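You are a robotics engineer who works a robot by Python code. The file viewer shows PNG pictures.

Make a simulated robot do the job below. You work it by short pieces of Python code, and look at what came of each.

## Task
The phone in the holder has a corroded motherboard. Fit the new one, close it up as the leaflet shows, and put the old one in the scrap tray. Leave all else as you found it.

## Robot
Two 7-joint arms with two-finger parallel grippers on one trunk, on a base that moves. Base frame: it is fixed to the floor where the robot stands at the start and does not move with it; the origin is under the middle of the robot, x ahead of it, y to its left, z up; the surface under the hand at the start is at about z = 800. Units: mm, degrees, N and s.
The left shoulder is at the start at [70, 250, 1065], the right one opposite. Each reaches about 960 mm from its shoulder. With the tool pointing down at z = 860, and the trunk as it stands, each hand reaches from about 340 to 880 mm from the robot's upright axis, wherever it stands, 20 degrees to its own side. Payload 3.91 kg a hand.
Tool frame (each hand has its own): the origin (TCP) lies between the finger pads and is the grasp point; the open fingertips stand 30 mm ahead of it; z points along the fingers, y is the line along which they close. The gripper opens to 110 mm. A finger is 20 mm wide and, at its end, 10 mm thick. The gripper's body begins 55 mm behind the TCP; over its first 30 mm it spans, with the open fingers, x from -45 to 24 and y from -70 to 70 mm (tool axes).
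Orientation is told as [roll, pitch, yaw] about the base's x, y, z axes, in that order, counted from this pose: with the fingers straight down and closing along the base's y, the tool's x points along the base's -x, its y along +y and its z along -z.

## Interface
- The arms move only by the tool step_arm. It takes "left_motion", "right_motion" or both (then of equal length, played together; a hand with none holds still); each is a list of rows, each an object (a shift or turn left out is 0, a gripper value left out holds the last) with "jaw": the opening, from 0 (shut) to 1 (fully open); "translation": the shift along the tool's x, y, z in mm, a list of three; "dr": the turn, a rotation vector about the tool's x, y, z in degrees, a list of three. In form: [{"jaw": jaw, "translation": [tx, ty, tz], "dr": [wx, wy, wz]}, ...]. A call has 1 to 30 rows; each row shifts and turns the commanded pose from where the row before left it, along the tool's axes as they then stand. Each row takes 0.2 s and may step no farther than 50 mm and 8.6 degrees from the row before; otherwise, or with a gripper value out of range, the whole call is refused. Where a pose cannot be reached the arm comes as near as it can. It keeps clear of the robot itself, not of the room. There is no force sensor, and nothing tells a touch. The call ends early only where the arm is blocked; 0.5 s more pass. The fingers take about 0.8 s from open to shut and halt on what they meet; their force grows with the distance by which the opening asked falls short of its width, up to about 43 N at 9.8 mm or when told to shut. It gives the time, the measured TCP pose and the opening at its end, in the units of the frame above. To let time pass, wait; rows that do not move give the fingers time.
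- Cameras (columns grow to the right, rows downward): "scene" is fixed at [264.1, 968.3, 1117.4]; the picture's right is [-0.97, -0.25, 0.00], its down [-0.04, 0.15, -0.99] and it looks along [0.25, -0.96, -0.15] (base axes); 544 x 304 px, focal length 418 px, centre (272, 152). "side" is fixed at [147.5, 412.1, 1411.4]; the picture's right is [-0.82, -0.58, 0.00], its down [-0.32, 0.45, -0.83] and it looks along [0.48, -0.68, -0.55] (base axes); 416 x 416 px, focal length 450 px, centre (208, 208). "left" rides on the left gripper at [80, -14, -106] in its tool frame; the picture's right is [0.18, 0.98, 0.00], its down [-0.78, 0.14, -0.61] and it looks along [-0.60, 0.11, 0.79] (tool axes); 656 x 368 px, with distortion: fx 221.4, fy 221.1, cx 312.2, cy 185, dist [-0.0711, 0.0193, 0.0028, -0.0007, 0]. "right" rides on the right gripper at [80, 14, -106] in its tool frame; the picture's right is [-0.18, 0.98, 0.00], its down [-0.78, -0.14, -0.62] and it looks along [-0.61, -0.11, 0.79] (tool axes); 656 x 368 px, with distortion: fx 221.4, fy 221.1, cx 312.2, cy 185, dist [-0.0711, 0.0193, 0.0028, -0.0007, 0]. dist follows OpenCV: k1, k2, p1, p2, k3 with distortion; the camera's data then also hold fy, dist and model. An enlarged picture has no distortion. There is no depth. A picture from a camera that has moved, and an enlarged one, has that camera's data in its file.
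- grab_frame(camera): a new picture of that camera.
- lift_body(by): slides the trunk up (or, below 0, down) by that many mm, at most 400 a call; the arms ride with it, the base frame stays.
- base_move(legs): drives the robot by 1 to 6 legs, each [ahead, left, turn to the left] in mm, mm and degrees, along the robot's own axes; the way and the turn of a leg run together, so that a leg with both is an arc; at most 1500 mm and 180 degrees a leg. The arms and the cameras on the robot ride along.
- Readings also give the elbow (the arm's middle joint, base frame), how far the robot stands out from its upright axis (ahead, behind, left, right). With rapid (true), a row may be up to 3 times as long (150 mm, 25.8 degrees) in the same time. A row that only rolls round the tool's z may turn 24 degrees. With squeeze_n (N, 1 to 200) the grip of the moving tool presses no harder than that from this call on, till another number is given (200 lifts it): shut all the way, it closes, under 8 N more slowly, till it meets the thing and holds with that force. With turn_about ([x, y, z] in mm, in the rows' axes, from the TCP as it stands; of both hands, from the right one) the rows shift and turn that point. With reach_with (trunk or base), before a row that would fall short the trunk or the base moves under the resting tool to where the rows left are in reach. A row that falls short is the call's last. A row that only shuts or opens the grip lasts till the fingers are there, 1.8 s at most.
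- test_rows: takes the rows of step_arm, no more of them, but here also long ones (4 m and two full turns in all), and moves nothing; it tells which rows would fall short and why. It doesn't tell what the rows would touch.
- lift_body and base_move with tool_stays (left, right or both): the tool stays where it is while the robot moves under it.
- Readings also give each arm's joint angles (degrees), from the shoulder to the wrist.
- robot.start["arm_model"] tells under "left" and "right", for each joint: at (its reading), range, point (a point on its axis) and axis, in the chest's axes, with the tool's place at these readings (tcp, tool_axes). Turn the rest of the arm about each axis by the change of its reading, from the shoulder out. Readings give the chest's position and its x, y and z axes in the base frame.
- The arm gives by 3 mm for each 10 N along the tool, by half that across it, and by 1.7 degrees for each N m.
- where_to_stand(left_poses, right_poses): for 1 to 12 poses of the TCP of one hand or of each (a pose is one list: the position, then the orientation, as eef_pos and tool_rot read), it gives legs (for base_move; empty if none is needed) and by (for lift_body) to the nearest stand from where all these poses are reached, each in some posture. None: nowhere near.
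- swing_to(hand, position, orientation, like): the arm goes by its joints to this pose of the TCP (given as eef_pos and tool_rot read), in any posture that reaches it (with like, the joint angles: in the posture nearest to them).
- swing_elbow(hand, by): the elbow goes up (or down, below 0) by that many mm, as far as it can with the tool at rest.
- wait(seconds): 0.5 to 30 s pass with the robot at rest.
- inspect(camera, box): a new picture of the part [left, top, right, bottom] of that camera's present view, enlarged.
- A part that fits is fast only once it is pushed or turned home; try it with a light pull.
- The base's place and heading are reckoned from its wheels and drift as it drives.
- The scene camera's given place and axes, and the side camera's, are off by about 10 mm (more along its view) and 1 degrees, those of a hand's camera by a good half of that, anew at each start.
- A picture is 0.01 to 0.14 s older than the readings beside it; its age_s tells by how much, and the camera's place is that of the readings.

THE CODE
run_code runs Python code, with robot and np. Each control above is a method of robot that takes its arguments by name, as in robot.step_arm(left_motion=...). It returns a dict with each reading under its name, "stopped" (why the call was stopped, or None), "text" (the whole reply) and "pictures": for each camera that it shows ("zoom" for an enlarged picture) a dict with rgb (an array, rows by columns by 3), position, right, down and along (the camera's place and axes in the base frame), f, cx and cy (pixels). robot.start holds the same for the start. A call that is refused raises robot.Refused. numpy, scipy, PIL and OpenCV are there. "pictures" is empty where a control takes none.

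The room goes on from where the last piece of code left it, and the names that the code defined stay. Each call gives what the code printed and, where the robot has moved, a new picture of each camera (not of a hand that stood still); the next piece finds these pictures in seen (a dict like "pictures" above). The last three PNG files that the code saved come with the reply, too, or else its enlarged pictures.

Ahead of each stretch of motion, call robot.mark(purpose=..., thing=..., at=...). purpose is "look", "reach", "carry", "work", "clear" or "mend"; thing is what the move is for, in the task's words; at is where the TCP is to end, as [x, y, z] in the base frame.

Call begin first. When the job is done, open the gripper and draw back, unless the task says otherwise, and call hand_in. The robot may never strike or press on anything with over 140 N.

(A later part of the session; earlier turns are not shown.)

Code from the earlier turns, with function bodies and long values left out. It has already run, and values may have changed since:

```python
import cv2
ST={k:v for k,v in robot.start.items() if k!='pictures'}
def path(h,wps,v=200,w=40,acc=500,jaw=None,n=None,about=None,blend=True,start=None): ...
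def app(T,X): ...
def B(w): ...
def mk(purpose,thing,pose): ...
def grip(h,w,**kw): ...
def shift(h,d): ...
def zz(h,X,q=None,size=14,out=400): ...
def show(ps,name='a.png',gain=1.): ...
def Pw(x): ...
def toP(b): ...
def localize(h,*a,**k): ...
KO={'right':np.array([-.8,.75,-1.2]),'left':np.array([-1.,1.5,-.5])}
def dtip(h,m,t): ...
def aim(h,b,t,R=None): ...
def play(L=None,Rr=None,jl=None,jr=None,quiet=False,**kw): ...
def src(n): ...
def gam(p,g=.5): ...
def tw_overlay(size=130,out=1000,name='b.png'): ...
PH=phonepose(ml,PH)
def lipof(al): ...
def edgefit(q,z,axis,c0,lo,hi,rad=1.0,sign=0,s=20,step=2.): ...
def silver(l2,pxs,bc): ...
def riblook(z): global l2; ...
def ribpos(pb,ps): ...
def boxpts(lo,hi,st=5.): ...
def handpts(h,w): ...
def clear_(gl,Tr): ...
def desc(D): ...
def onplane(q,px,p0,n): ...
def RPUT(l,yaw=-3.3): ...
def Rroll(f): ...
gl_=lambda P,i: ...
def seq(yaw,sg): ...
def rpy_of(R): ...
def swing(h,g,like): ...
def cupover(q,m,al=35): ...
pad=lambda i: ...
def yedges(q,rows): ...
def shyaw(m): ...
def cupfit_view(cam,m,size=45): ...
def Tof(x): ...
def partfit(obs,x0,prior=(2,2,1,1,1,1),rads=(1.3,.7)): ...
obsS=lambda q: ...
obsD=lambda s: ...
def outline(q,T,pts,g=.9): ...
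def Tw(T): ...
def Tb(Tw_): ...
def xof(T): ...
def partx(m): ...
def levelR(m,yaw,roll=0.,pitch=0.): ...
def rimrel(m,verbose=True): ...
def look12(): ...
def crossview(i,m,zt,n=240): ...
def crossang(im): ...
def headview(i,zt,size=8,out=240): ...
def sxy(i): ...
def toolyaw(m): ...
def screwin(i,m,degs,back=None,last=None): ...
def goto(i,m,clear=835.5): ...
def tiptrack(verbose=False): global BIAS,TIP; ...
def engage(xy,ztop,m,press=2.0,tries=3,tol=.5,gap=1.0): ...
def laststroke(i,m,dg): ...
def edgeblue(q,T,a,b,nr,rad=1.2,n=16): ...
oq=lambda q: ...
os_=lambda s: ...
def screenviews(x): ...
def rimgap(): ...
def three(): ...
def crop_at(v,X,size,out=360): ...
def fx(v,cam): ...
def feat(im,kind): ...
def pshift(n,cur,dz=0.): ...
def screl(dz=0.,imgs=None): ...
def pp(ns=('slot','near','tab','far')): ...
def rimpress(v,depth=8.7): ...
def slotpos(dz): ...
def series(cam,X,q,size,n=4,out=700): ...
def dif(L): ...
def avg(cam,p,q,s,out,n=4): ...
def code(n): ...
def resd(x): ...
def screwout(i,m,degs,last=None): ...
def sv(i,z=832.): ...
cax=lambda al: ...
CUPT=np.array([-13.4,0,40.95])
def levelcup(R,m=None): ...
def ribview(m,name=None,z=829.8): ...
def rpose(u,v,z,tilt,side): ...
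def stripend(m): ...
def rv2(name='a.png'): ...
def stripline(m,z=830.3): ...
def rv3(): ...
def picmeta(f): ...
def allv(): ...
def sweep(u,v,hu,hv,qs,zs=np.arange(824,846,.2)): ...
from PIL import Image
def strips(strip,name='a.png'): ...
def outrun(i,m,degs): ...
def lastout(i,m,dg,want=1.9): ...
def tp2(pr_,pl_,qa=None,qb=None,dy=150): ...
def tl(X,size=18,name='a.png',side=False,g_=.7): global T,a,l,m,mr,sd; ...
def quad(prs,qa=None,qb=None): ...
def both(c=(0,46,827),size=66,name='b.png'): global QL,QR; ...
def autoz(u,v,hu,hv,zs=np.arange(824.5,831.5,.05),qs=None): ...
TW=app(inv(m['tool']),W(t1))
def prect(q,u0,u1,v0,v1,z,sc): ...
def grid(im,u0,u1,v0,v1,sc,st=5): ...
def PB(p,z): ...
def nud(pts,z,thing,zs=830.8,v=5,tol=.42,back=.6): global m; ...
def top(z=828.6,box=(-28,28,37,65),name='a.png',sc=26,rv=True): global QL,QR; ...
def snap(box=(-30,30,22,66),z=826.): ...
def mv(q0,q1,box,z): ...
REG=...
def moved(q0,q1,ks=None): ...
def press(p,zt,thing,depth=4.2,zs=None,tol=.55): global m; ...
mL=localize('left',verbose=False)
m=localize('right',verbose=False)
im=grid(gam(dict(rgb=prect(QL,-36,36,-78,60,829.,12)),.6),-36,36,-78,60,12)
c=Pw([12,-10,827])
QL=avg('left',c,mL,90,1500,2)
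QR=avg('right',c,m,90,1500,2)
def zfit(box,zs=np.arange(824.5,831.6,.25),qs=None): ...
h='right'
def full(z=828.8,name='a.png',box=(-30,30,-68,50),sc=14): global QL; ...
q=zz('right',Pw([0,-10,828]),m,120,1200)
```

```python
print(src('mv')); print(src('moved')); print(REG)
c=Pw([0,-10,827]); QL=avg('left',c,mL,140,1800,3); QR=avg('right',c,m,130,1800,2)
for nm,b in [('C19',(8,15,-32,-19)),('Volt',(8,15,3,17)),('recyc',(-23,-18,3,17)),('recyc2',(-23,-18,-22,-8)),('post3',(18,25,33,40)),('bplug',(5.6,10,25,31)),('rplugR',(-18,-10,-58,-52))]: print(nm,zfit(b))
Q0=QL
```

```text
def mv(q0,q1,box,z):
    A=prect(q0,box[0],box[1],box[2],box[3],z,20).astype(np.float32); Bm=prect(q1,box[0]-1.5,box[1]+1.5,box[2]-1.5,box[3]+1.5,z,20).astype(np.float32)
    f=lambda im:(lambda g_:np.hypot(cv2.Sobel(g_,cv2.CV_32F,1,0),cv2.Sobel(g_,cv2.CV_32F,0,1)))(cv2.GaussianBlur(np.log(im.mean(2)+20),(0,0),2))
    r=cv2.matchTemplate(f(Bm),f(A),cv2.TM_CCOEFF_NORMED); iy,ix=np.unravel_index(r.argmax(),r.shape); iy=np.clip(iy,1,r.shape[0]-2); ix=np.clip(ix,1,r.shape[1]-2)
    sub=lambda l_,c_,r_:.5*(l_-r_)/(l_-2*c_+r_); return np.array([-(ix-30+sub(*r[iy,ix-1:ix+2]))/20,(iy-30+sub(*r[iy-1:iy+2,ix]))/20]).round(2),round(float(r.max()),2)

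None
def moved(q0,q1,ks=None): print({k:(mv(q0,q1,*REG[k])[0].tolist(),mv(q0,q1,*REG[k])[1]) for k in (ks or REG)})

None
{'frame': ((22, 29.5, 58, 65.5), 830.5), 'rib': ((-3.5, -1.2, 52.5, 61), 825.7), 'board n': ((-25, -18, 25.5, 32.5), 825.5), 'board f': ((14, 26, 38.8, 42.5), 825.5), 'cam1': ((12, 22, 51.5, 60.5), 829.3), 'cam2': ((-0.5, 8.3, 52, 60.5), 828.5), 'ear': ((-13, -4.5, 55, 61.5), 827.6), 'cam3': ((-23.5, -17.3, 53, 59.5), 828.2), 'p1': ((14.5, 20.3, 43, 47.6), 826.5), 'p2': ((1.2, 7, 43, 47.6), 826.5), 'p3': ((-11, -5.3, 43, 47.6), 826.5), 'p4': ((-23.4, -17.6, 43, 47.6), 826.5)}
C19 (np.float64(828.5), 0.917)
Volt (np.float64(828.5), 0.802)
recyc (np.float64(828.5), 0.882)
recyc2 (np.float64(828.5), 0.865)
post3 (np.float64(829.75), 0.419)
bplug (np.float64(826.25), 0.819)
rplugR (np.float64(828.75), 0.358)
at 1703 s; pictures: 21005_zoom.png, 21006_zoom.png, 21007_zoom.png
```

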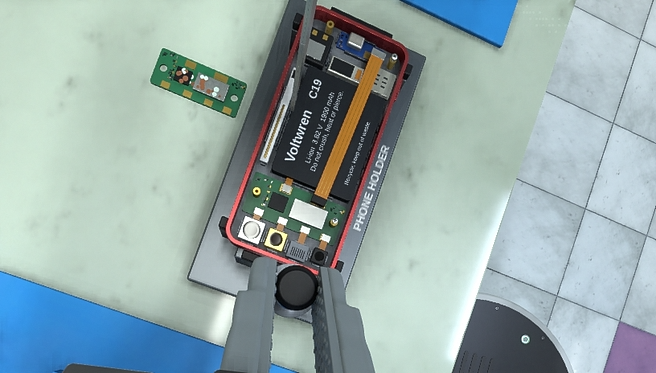

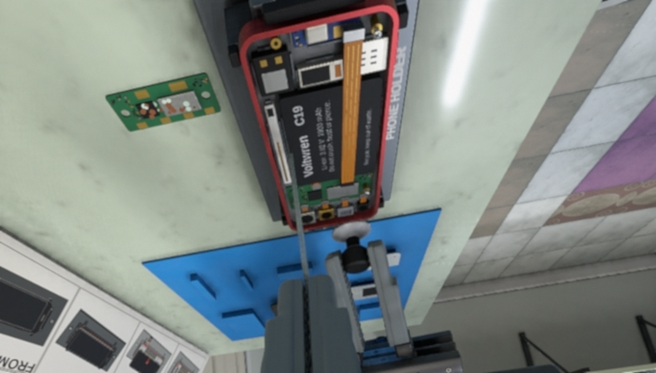

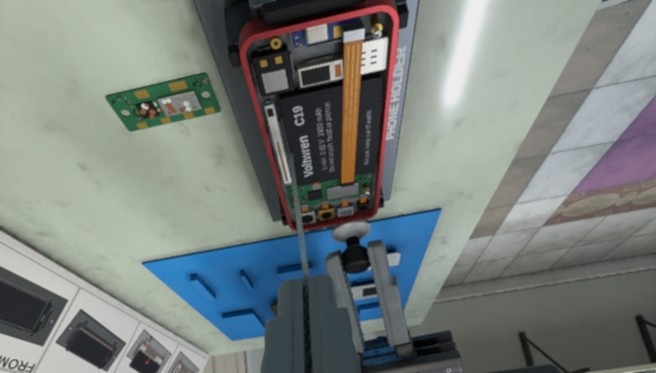

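```python
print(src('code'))
import io,contextlib
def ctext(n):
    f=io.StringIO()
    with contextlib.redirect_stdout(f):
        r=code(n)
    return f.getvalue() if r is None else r
for n in range(385,430):
    try:
        t=ctext(n)
        for ln in t.split('\n'):
            if "mk(" in ln: print(n,ln[:230])
    except Exception as e: print(n,'ERR',e)
```

```text
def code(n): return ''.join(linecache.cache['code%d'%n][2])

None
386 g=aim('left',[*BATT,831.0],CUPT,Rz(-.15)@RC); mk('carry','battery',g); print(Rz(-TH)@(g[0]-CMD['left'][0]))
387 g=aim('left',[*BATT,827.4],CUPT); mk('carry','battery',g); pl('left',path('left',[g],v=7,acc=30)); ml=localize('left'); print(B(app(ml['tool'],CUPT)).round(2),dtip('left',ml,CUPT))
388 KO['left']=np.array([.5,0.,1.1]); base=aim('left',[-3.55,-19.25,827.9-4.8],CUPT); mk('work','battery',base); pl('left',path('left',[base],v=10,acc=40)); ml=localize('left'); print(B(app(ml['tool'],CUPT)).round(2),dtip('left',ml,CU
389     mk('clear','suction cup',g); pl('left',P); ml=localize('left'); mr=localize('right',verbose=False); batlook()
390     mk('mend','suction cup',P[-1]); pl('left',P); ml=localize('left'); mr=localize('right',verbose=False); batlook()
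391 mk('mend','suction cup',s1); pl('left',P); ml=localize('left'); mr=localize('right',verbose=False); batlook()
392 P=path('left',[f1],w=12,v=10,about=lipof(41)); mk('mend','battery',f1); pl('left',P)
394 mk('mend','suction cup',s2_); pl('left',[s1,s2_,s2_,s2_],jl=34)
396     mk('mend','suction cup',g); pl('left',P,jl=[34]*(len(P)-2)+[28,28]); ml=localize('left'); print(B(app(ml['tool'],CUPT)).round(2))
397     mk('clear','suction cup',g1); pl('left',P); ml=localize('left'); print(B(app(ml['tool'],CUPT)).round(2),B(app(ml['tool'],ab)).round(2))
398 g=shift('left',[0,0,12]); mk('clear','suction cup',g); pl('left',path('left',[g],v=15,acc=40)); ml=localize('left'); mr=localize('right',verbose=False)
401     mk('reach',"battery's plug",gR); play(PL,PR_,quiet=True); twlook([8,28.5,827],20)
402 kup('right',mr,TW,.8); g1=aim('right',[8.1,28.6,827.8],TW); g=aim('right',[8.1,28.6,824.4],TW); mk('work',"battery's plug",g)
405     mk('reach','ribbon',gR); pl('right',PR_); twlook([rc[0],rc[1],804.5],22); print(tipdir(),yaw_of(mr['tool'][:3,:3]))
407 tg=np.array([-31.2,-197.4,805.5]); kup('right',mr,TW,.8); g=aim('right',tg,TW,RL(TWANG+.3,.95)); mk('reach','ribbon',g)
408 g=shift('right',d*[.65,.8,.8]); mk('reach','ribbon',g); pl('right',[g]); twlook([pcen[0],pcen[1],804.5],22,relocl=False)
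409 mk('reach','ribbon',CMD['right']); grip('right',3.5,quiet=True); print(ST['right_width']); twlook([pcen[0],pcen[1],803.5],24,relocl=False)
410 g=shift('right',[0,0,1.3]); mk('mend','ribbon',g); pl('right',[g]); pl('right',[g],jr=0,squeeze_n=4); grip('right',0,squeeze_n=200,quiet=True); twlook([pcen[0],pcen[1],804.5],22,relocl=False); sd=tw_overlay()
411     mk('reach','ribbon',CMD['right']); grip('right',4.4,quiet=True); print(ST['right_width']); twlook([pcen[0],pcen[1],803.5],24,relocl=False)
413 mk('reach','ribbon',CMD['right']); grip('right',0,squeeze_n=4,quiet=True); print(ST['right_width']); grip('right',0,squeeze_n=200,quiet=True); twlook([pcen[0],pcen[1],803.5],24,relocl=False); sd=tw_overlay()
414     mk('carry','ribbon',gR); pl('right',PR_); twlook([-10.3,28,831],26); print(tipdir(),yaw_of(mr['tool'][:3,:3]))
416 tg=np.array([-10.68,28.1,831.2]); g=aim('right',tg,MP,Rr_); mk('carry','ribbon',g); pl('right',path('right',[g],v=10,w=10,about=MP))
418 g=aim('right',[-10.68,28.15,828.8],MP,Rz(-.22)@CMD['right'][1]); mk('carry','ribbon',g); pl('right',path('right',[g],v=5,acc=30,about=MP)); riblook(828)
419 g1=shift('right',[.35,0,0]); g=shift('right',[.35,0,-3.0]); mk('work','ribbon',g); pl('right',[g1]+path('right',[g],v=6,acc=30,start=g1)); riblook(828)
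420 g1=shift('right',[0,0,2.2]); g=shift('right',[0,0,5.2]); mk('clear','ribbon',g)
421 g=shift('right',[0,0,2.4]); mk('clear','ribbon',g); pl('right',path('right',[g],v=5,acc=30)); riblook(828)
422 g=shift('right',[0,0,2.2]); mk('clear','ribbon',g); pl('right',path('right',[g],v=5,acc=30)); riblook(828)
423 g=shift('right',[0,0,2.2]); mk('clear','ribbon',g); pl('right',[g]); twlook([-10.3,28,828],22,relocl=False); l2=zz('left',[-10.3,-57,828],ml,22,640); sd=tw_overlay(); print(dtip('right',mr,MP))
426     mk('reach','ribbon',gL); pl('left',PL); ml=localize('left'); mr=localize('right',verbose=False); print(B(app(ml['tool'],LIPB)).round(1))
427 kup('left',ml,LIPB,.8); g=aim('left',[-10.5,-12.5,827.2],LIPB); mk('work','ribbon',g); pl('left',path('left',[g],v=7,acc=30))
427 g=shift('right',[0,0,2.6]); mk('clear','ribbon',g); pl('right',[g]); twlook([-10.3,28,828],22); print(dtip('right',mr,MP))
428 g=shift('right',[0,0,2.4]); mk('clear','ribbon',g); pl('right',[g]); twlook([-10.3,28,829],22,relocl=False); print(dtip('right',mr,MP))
at 1703 s; pictures: none, as the robot has not moved
```

```python
REG.update({'batt':((7,16,0,18),828.6),'batt r':((7,16,-33,-18),828.6),'bplug':((5,10.5,24,31),826.5),'rib L':((-15,-5.5,24,30.5),828.95),'rib R':((-19,-9,-60.5,-52),828.95),'cage':((-25,-19,-49,-39),827),'spk':((13,23,-54,-42),828.5)})
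press((7.8,28.4),826.5,"battery's plug",zs=830.6)
c=Pw([0,-10,827]); QL=avg('left',c,mL,140,1800,3); moved(Q0,QL,['batt','batt r','bplug','rib L','rib R','cage','board n','board f'])
top(826.5,(-26,26,14,44),sc=28)
```

```text
battery's plug [  8.09  28.81 826.44] lag [0.29 0.38 4.16]
{'batt': ([0.14, 0.04], 0.6), 'batt r': ([0.03, -0.06], 0.32), 'bplug': ([0.11, 0.0], 0.67), 'rib L': ([0.05, -0.06], 0.91), 'rib R': ([-0.19, -0.17], 0.54), 'cage': ([-0.03, -0.12], 0.94), 'board n': ([0.06, -0.08], 0.91), 'board f': ([0.03, -0.08], 0.92)}
at 1707 s; pictures: scene, right, side, a.png
```

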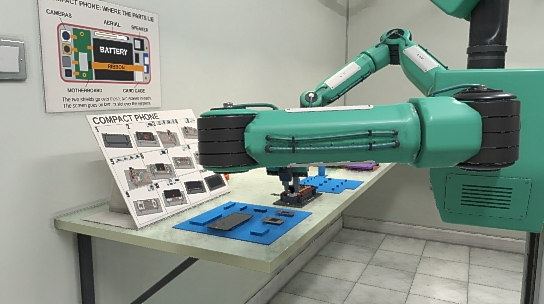

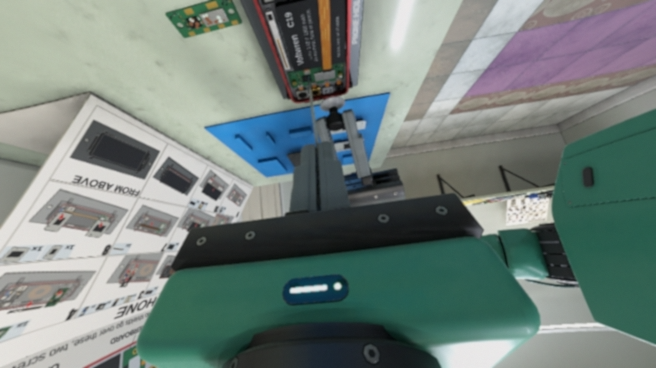

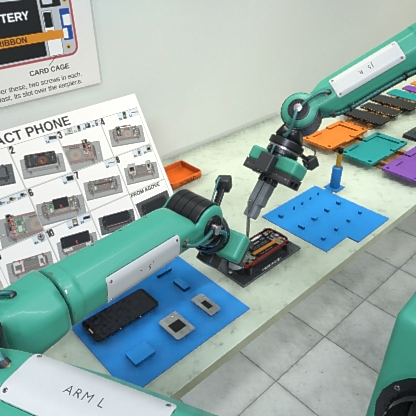

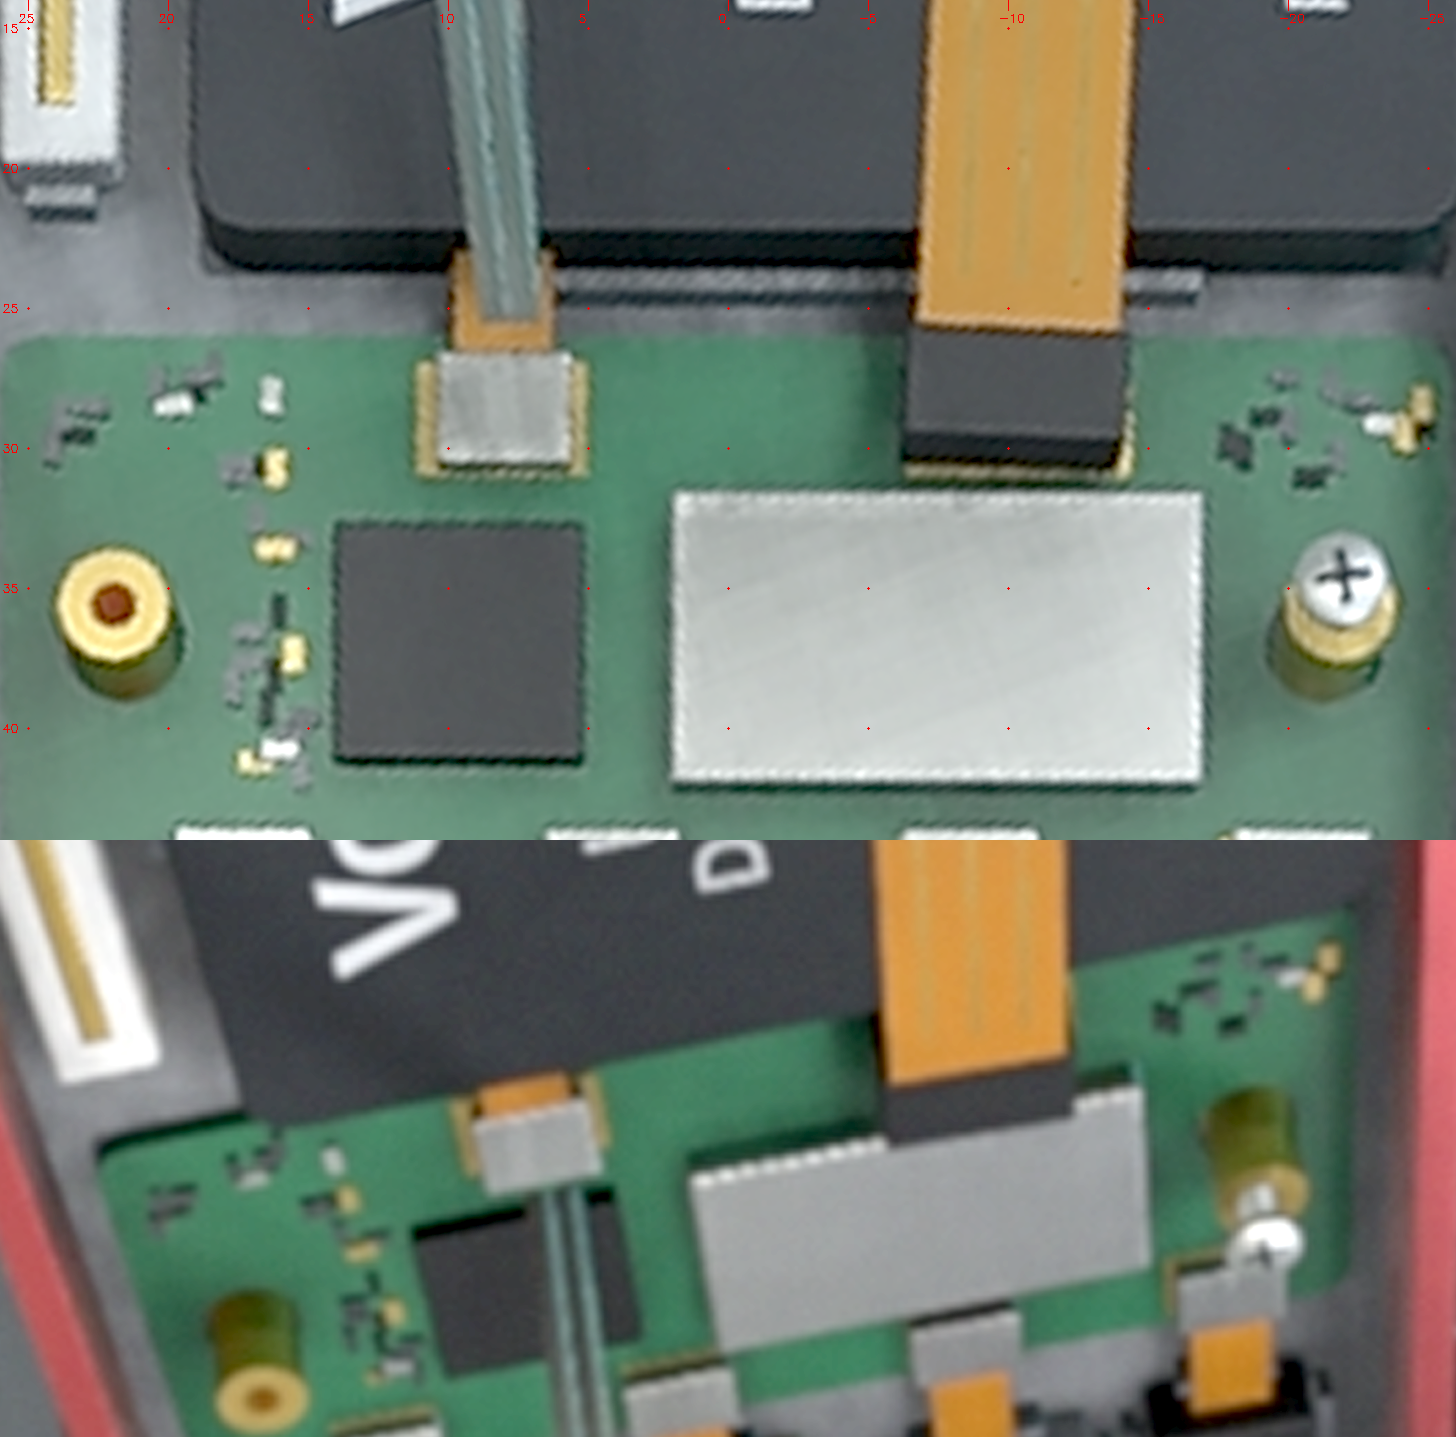

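```python
print(zfit((-25,-19,-49,-39),qs=(Q0,QR)))
nud([(-19.0,-52.0),(-14.95,-52.0)],827.6,'ribbon',zs=832.,v=4)
full()
q=zz('right',Pw([-10,-54,828]),m,36,900); q2=avg('side',Pw([-10,-54,828]),None,36,900,2); show([gam(q,.7),gam(q2,.7)],'b.png')
```

```text
code722:7: RuntimeWarning: invalid value encountered in divide
  A=[cv2.GaussianBlur(x,(0,0),3) for x in A]; A=[(x-x.mean())/x.std() for x in A]; out.append((A[0]*A[1]).mean())
(np.float64(824.5), nan)
ribbon from [-19.19 -52.21 828.4 ] to [-15.28 -50.87 826.92] wanted (-14.95, -52.0)
at 1715 s; pictures: scene, right, side, a.png, b.png
```

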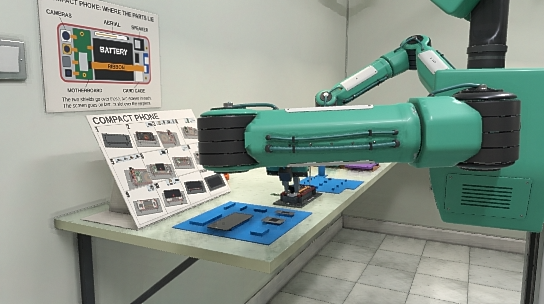

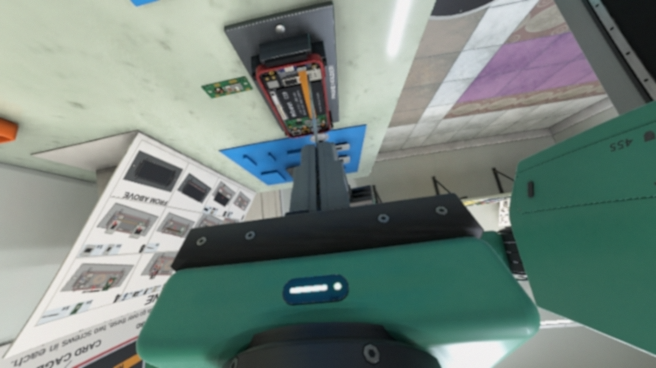

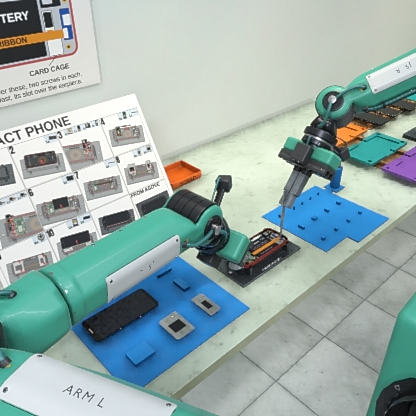

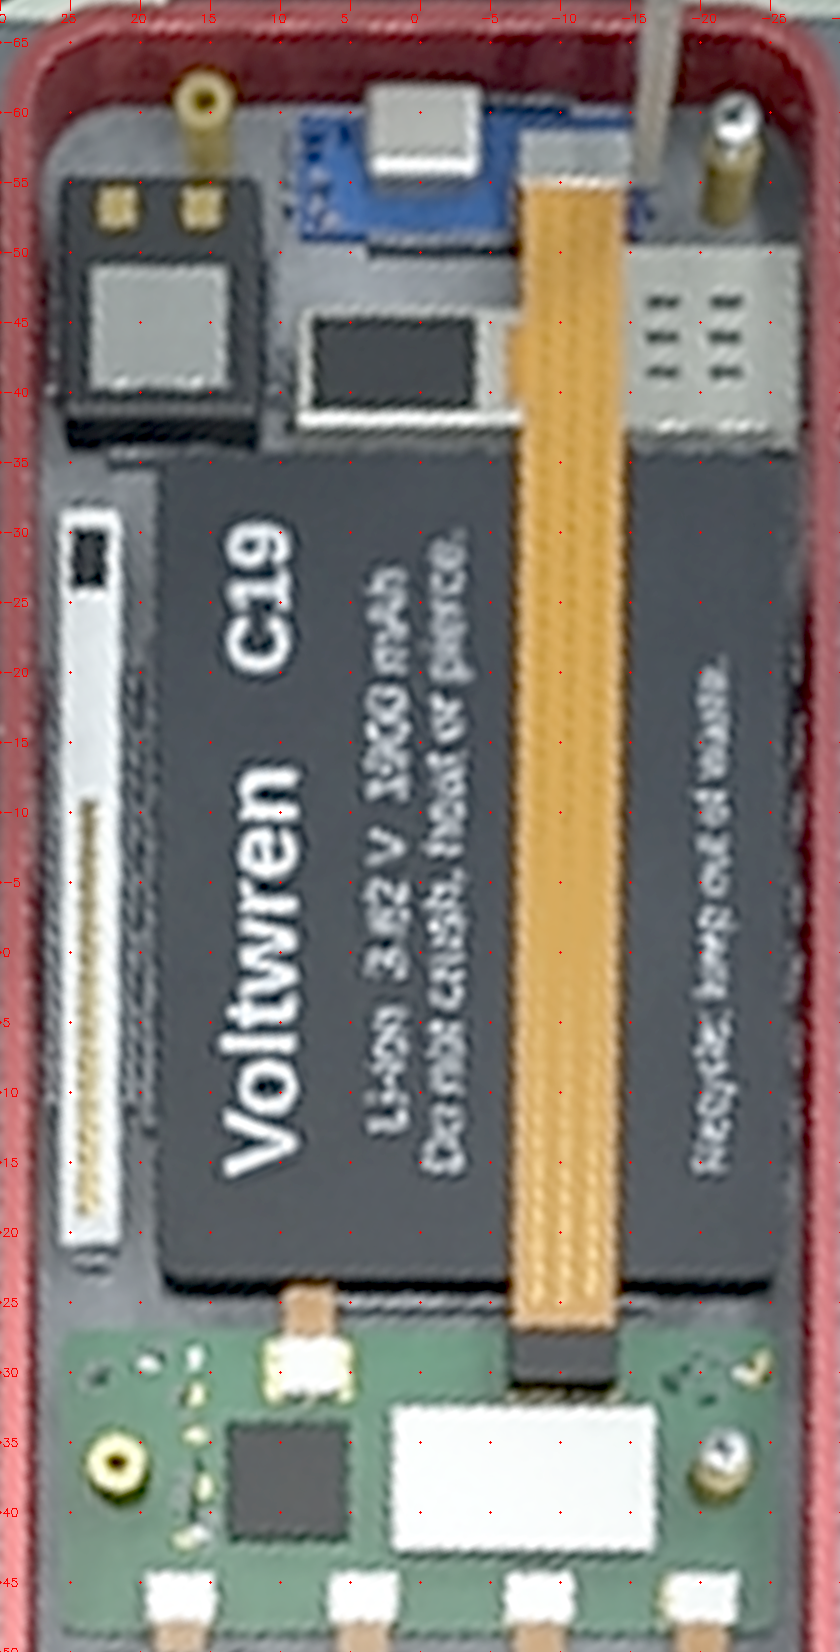

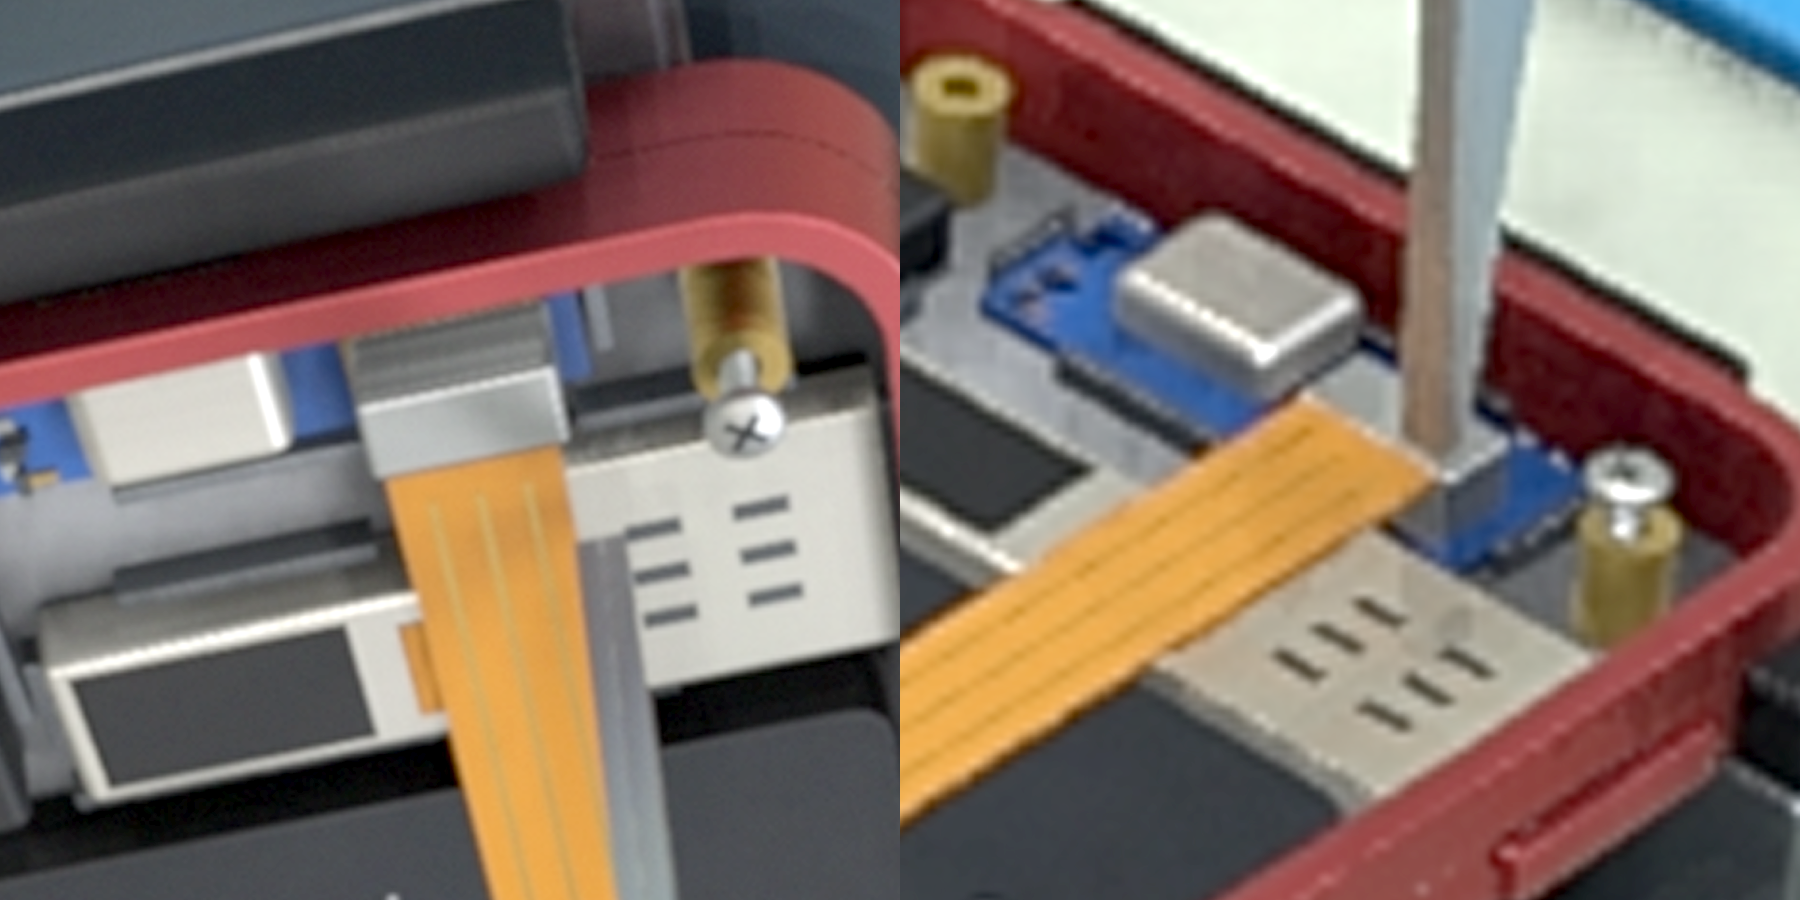

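```python
def ribedge(q,vs=(-50,-30,-10,10,22),z=828.95):
    out=[]
    for v in vs:
        im=prect(q,-18,-3,v-2,v+2,z,30).astype(np.float32); s=(im[...,0]-im[...,2]).mean(0); th=(s.max()+np.percentile(s,10))/2; k=np.where(s>th)[0]
        out.append((v,round(-3-(k[0]+k[-1]+1)/2/30,2),round((k[-1]-k[0]+1)/30,2)))
    return out
print(ribedge(QL)); Q1=QL
g=aim(h,PB((-16.3,-52),827.9),TW); mk('mend','ribbon',g); play(Rr=path(h,[g],v=10,acc=60),quiet=True); m=localize(h,verbose=False); s0=toP(B(app(m['tool'],TW))); print(s0.round(2))
d=np.array([-14.7-s0[0],0,min(0,827.8-s0[2])]); g=shift(h,d); play(Rr=path(h,[g],v=4,acc=40),quiet=True); m=localize(h,verbose=False); print(toP(B(app(m['tool'],TW))).round(2))
c=Pw([0,-10,827]); QL=avg('left',c,mL,140,1800,2); print(ribedge(QL,(-45,-30,-10,10,22)))
q=zz('right',Pw([-10,-54,828]),m,36,900); q2=avg('side',Pw([-10,-54,828]),None,36,900,2); show([gam(q,.7),gam(q2,.7)],'b.png')
```

```text
[(-50, np.float64(-10.87), np.float64(7.33)), (-30, np.float64(-10.78), np.float64(7.3)), (-10, np.float64(-10.62), np.float64(7.3)), (10, np.float64(-10.43), np.float64(7.27)), (22, np.float64(-10.32), np.float64(7.23))]
[-16.18 -51.12 827.68]
[-14.78 -51.81 827.42]
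[(-45, np.float64(-10.42), np.float64(7.37)), (-30, np.float64(-10.52), np.float64(7.3)), (-10, np.float64(-10.45), np.float64(7.3)), (10, np.float64(-10.38), np.float64(7.23)), (22, np.float64(-10.32), np.float64(7.23))]
at 1716 s; pictures: scene, right, side, b.png
```

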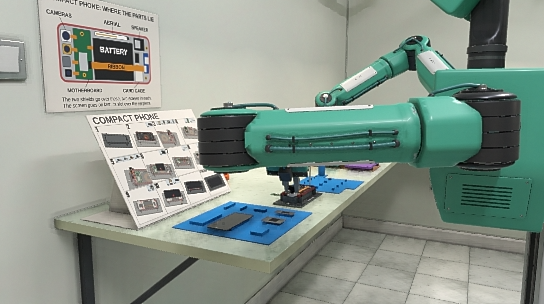

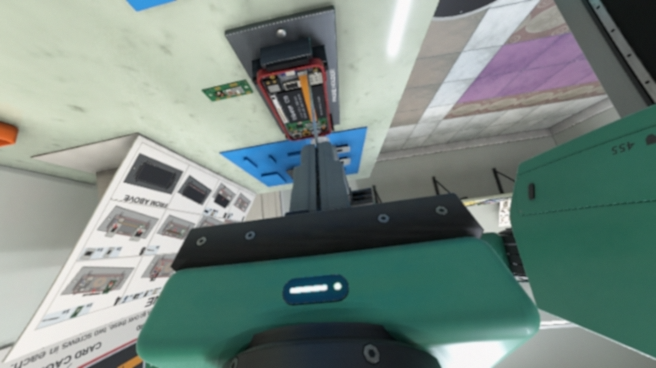

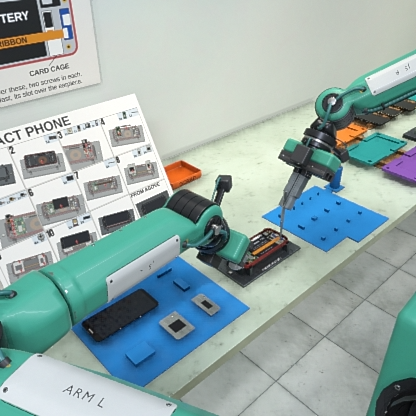

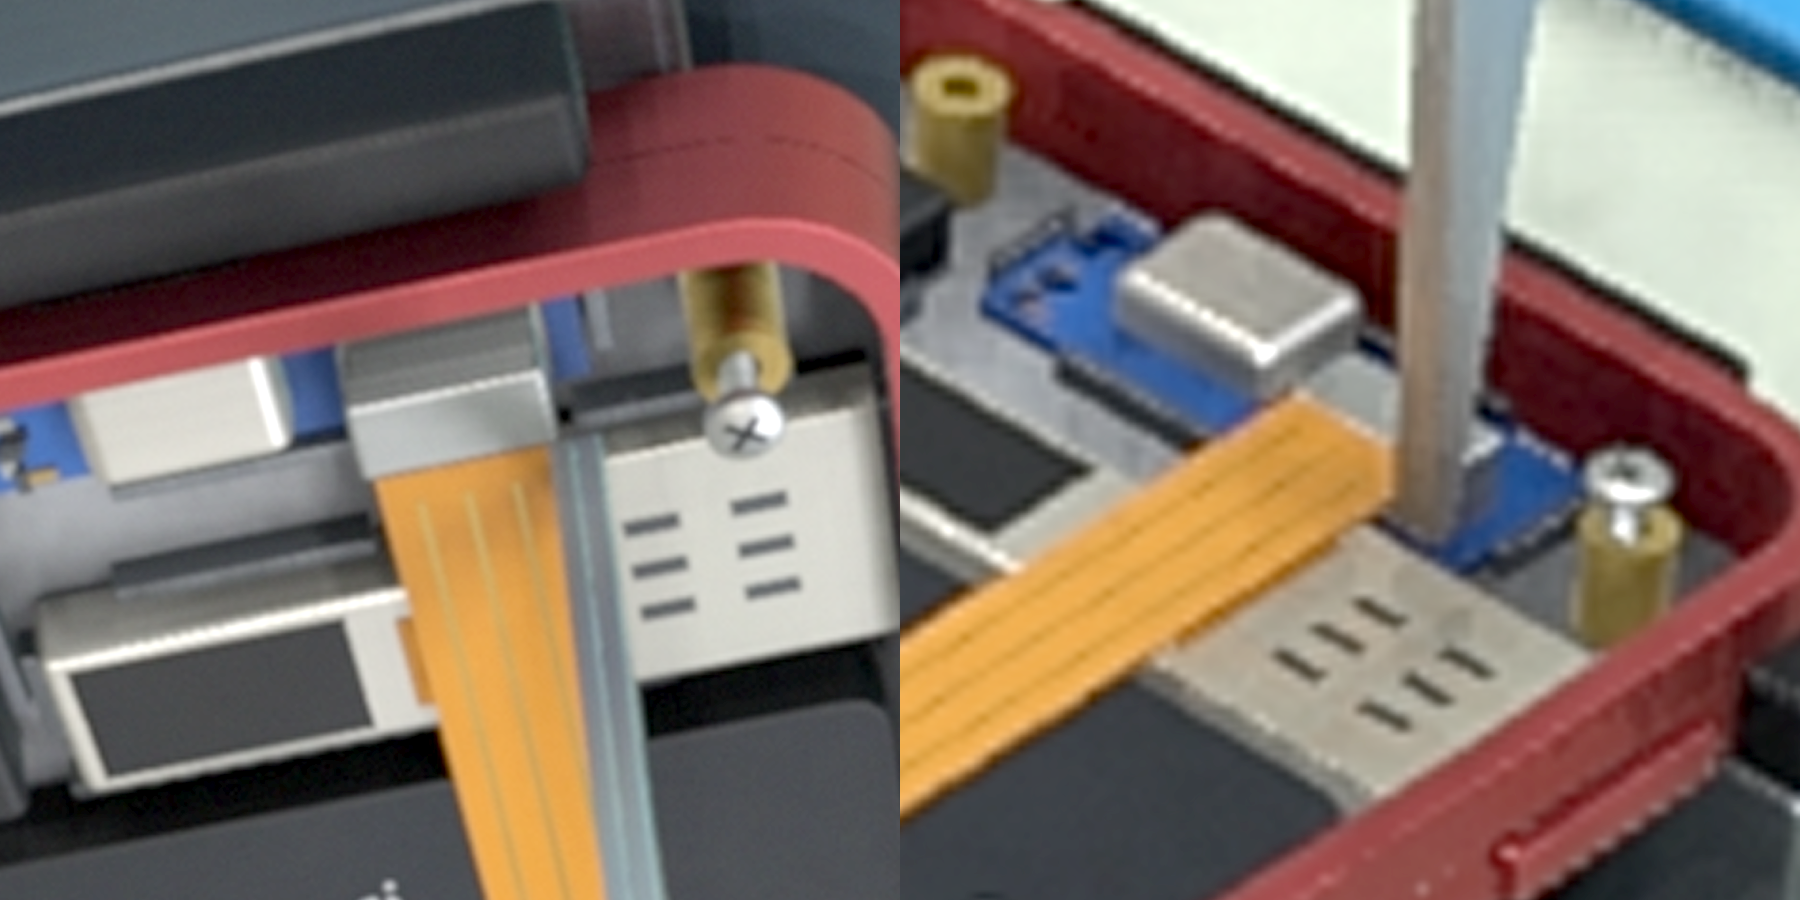

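```python
Q1=QL
mk('mend','ribbon',aim(h,PB((-10.4,-56.9),831.6),TW))
play(Rr=path(h,[shift(h,[-.6,0,.8]),shift(h,[-.6,0,4.2])],v=14,acc=80),quiet=True); m=localize(h,verbose=False)
press((-10.4,-56.9),828.95,"ribbon's right plug",zs=831.8)
c=Pw([0,-10,827]); Q2=avg('left',c,mL,140,1800,2); print(ribedge(Q2,(-45,-30,-10,10,22))); moved(Q1,Q2,['batt','bplug','rib L','cage','board n','board f'])
press((-10.4,28.5),828.95,"ribbon's left plug",zs=831.8)
QL=avg('left',c,mL,140,1800,2); moved(Q2,QL,['batt','bplug','rib L','cage','board n','board f'])
top(826.5,(-26,26,14,44),sc=28)
```

```text
ribbon's right plug [-11.02 -56.43 828.14] lag [-0.64  0.43  3.39]
[(-45, np.float64(-10.32), np.float64(7.37)), (-30, np.float64(-10.48), np.float64(7.3)), (-10, np.float64(-10.5), np.float64(7.27)), (10, np.float64(-10.48), np.float64(7.23)), (22, np.float64(-10.48), np.float64(7.23))]
{'batt': ([0.07, 0.01], 0.98), 'bplug': ([0.07, 0.02], 0.92), 'rib L': ([-0.14, -0.02], 0.86), 'cage': ([0.09, -0.01], 0.97), 'board n': ([0.05, -0.01], 0.93), 'board f': ([0.01, 0.01], 0.94)}
ribbon's left plug [-10.03  28.58 828.52] lag [0.36 0.07 3.76]
{'batt': ([0.01, -0.06], 0.98), 'bplug': ([0.02, -0.08], 0.77), 'rib L': ([-0.0, -0.07], 0.84), 'cage': ([1.29, 0.93], 0.33), 'board n': ([0.02, -0.08], 0.88), 'board f': ([0.0, -0.1], 0.89)}
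at 1728 s; pictures: scene, right, side, a.png
```

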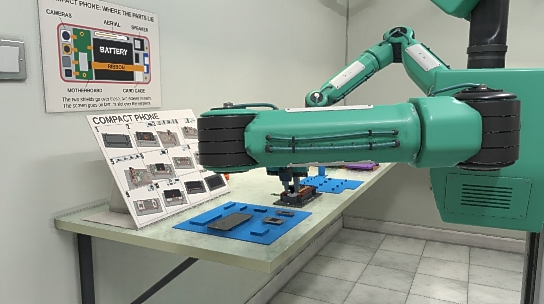

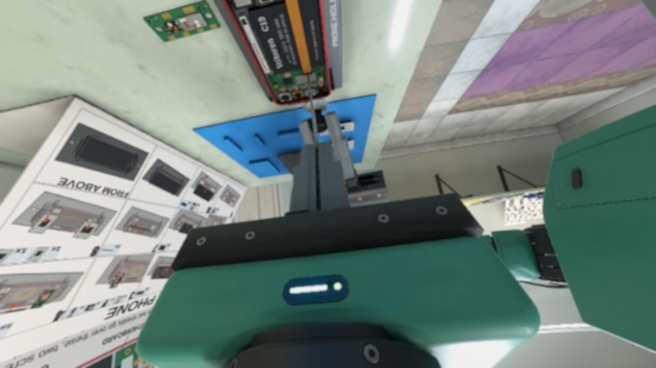

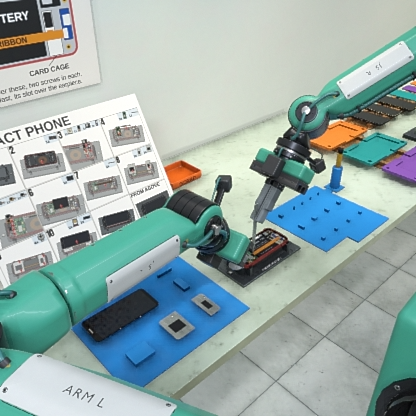

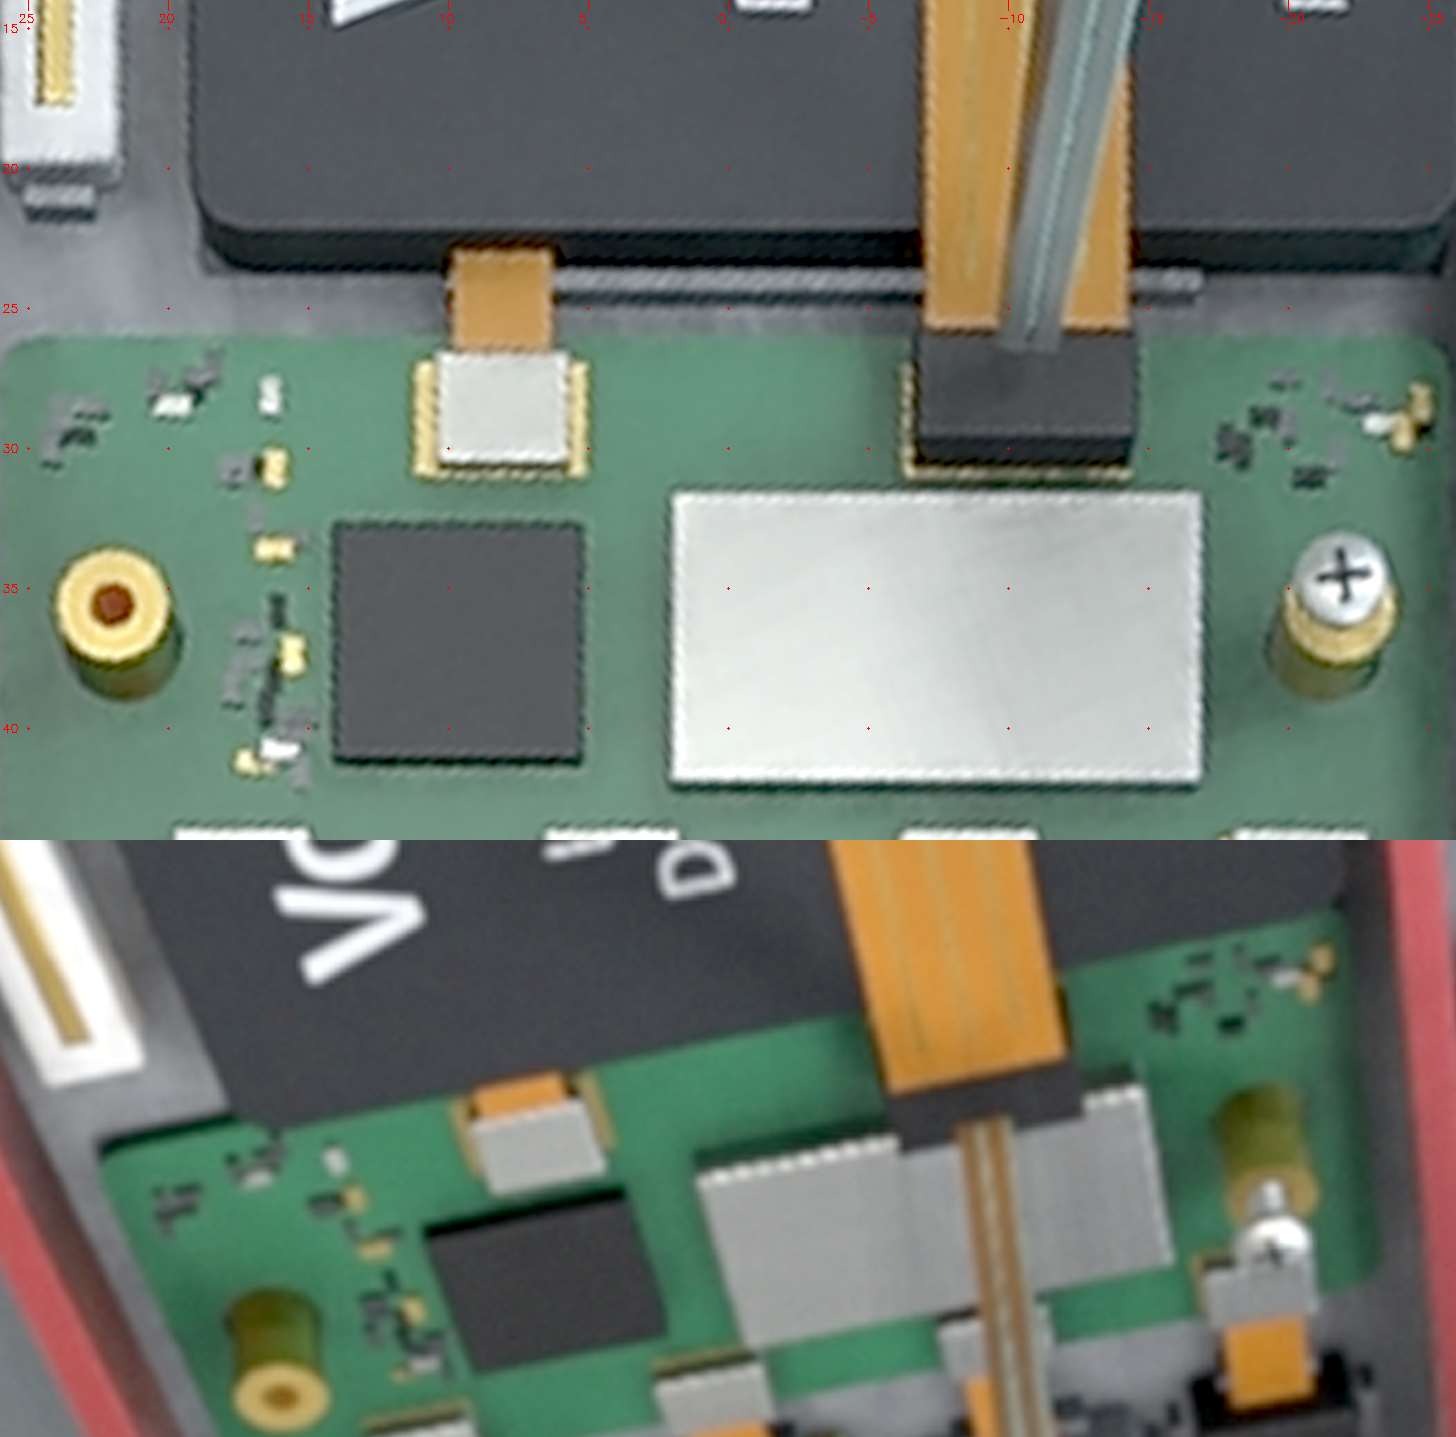

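```python
h='right'; mk('mend','screw',aim(h,PB((-21.5,36.6),834.2),TW))
g1=aim(h,PB((-7.5,37.3),830.5),TW); g=aim(h,PB((-7.5,37.3),826.9),TW)
play(Rr=path(h,[g1,g],v=16,acc=80),quiet=True); m=localize(h,verbose=False); print(toP(B(app(m['tool'],TW))).round(2))
grip(h,3.0,quiet=True); print(ST['right_width'])
g1=shift(h,[0,0,7.8]); play(Rr=path(h,[g1],v=14,acc=50),quiet=True)
m=localize(h,verbose=False); T=B(app(m['tool'],TW)); print(toP(T).round(2),ST['right_width'])
a=zz('right',T,m,16,700); l=zz('left',T,mL,16,700); show([gam(a,.7),gam(l,.7)],'a.png'); mr=m; sd=tw_overlay(140,800,'b.png')
```

```text
[ -6.84  38.01 827.6 ]
0.9
[ -6.98  37.03 835.34] 3.1
at 1733 s; pictures: scene, right, side, a.png, b.png
```

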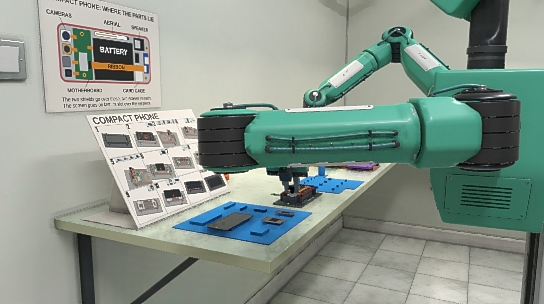

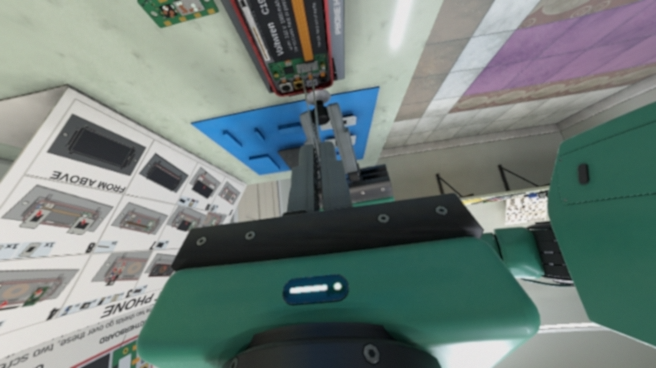

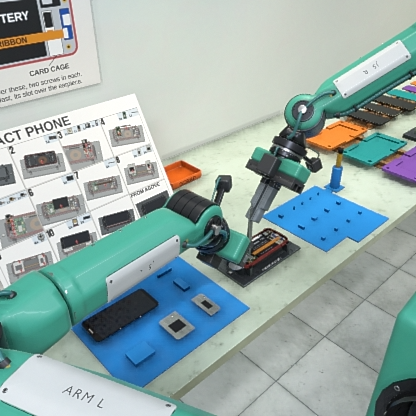

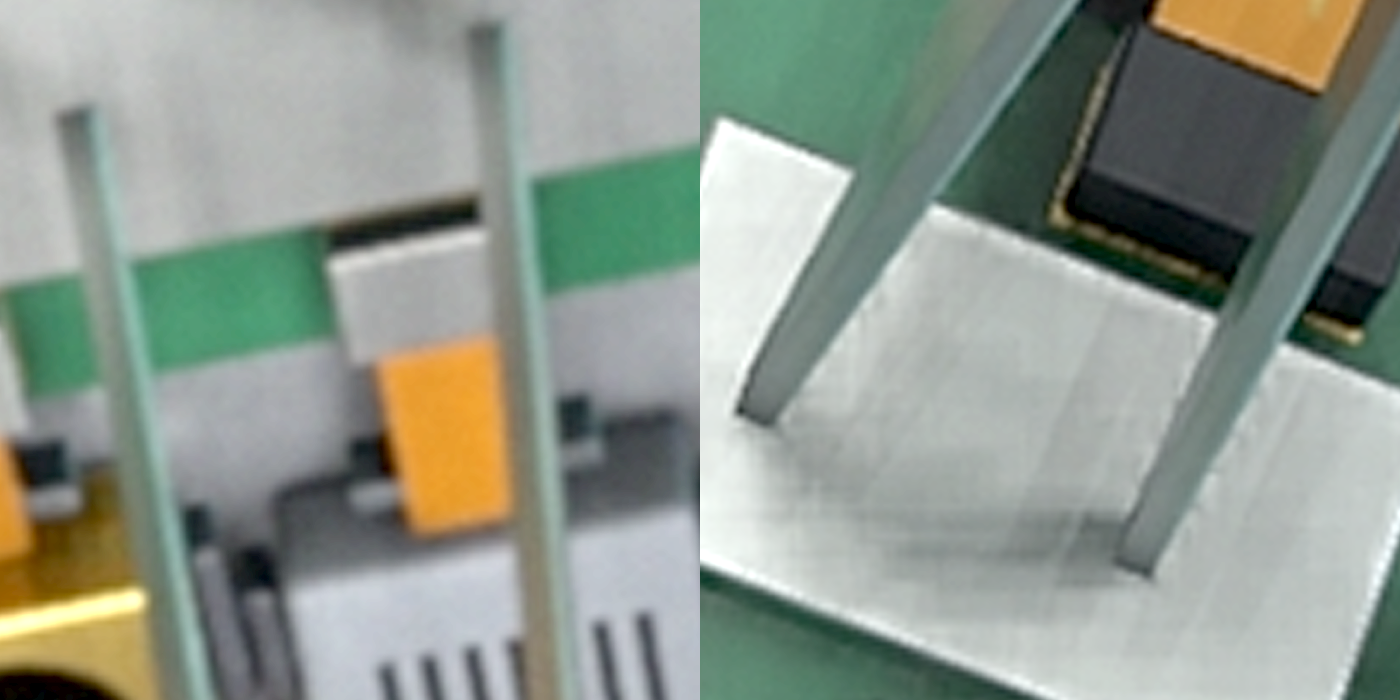

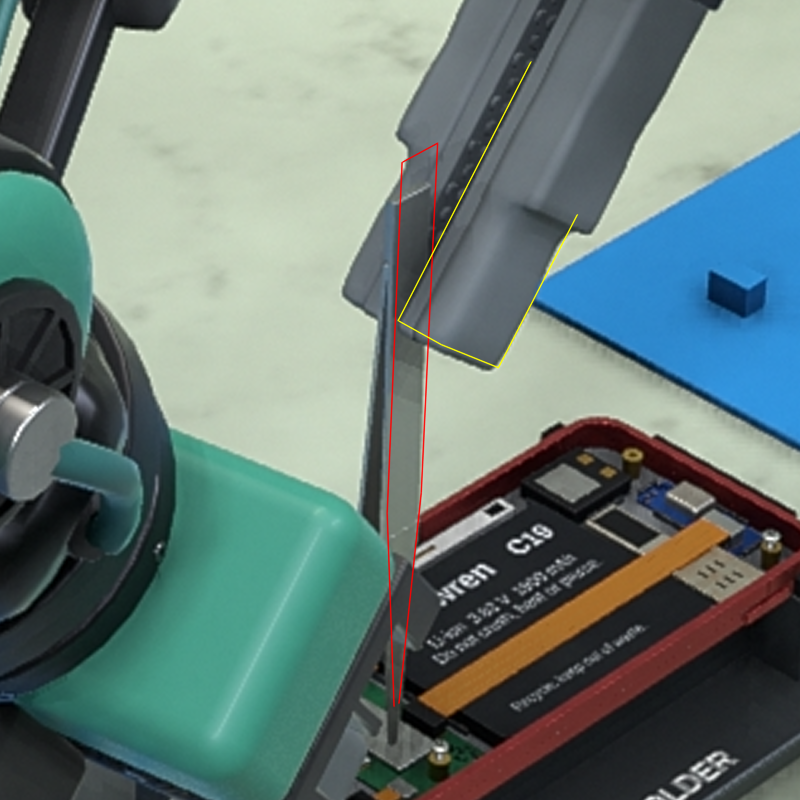

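```python
h='right'; g=shift(h,[0,0,-9.5]); mk('mend','tweezers',g)
play(Rr=path(h,[g],v=8,acc=40)+[g],quiet=True); m=localize(h,verbose=False); print(toP(B(app(m['tool'],TW))).round(2),(dtip(h,m,TW)-KO[h]).round(2),ST['right_width'])
X=PB((-7,37),827.5); a=zz('right',X,m,18,700); l=zz('left',X,mL,18,700); show([gam(a,.7),gam(l,.7)],'a.png'); mr=m; sd=tw_overlay(140,800,'b.png')
```

```text
[ -6.83  37.3  825.21] [ 0.65  0.05 -0.02] 3.1
at 1734 s; pictures: scene, right, side, a.png, b.png
```

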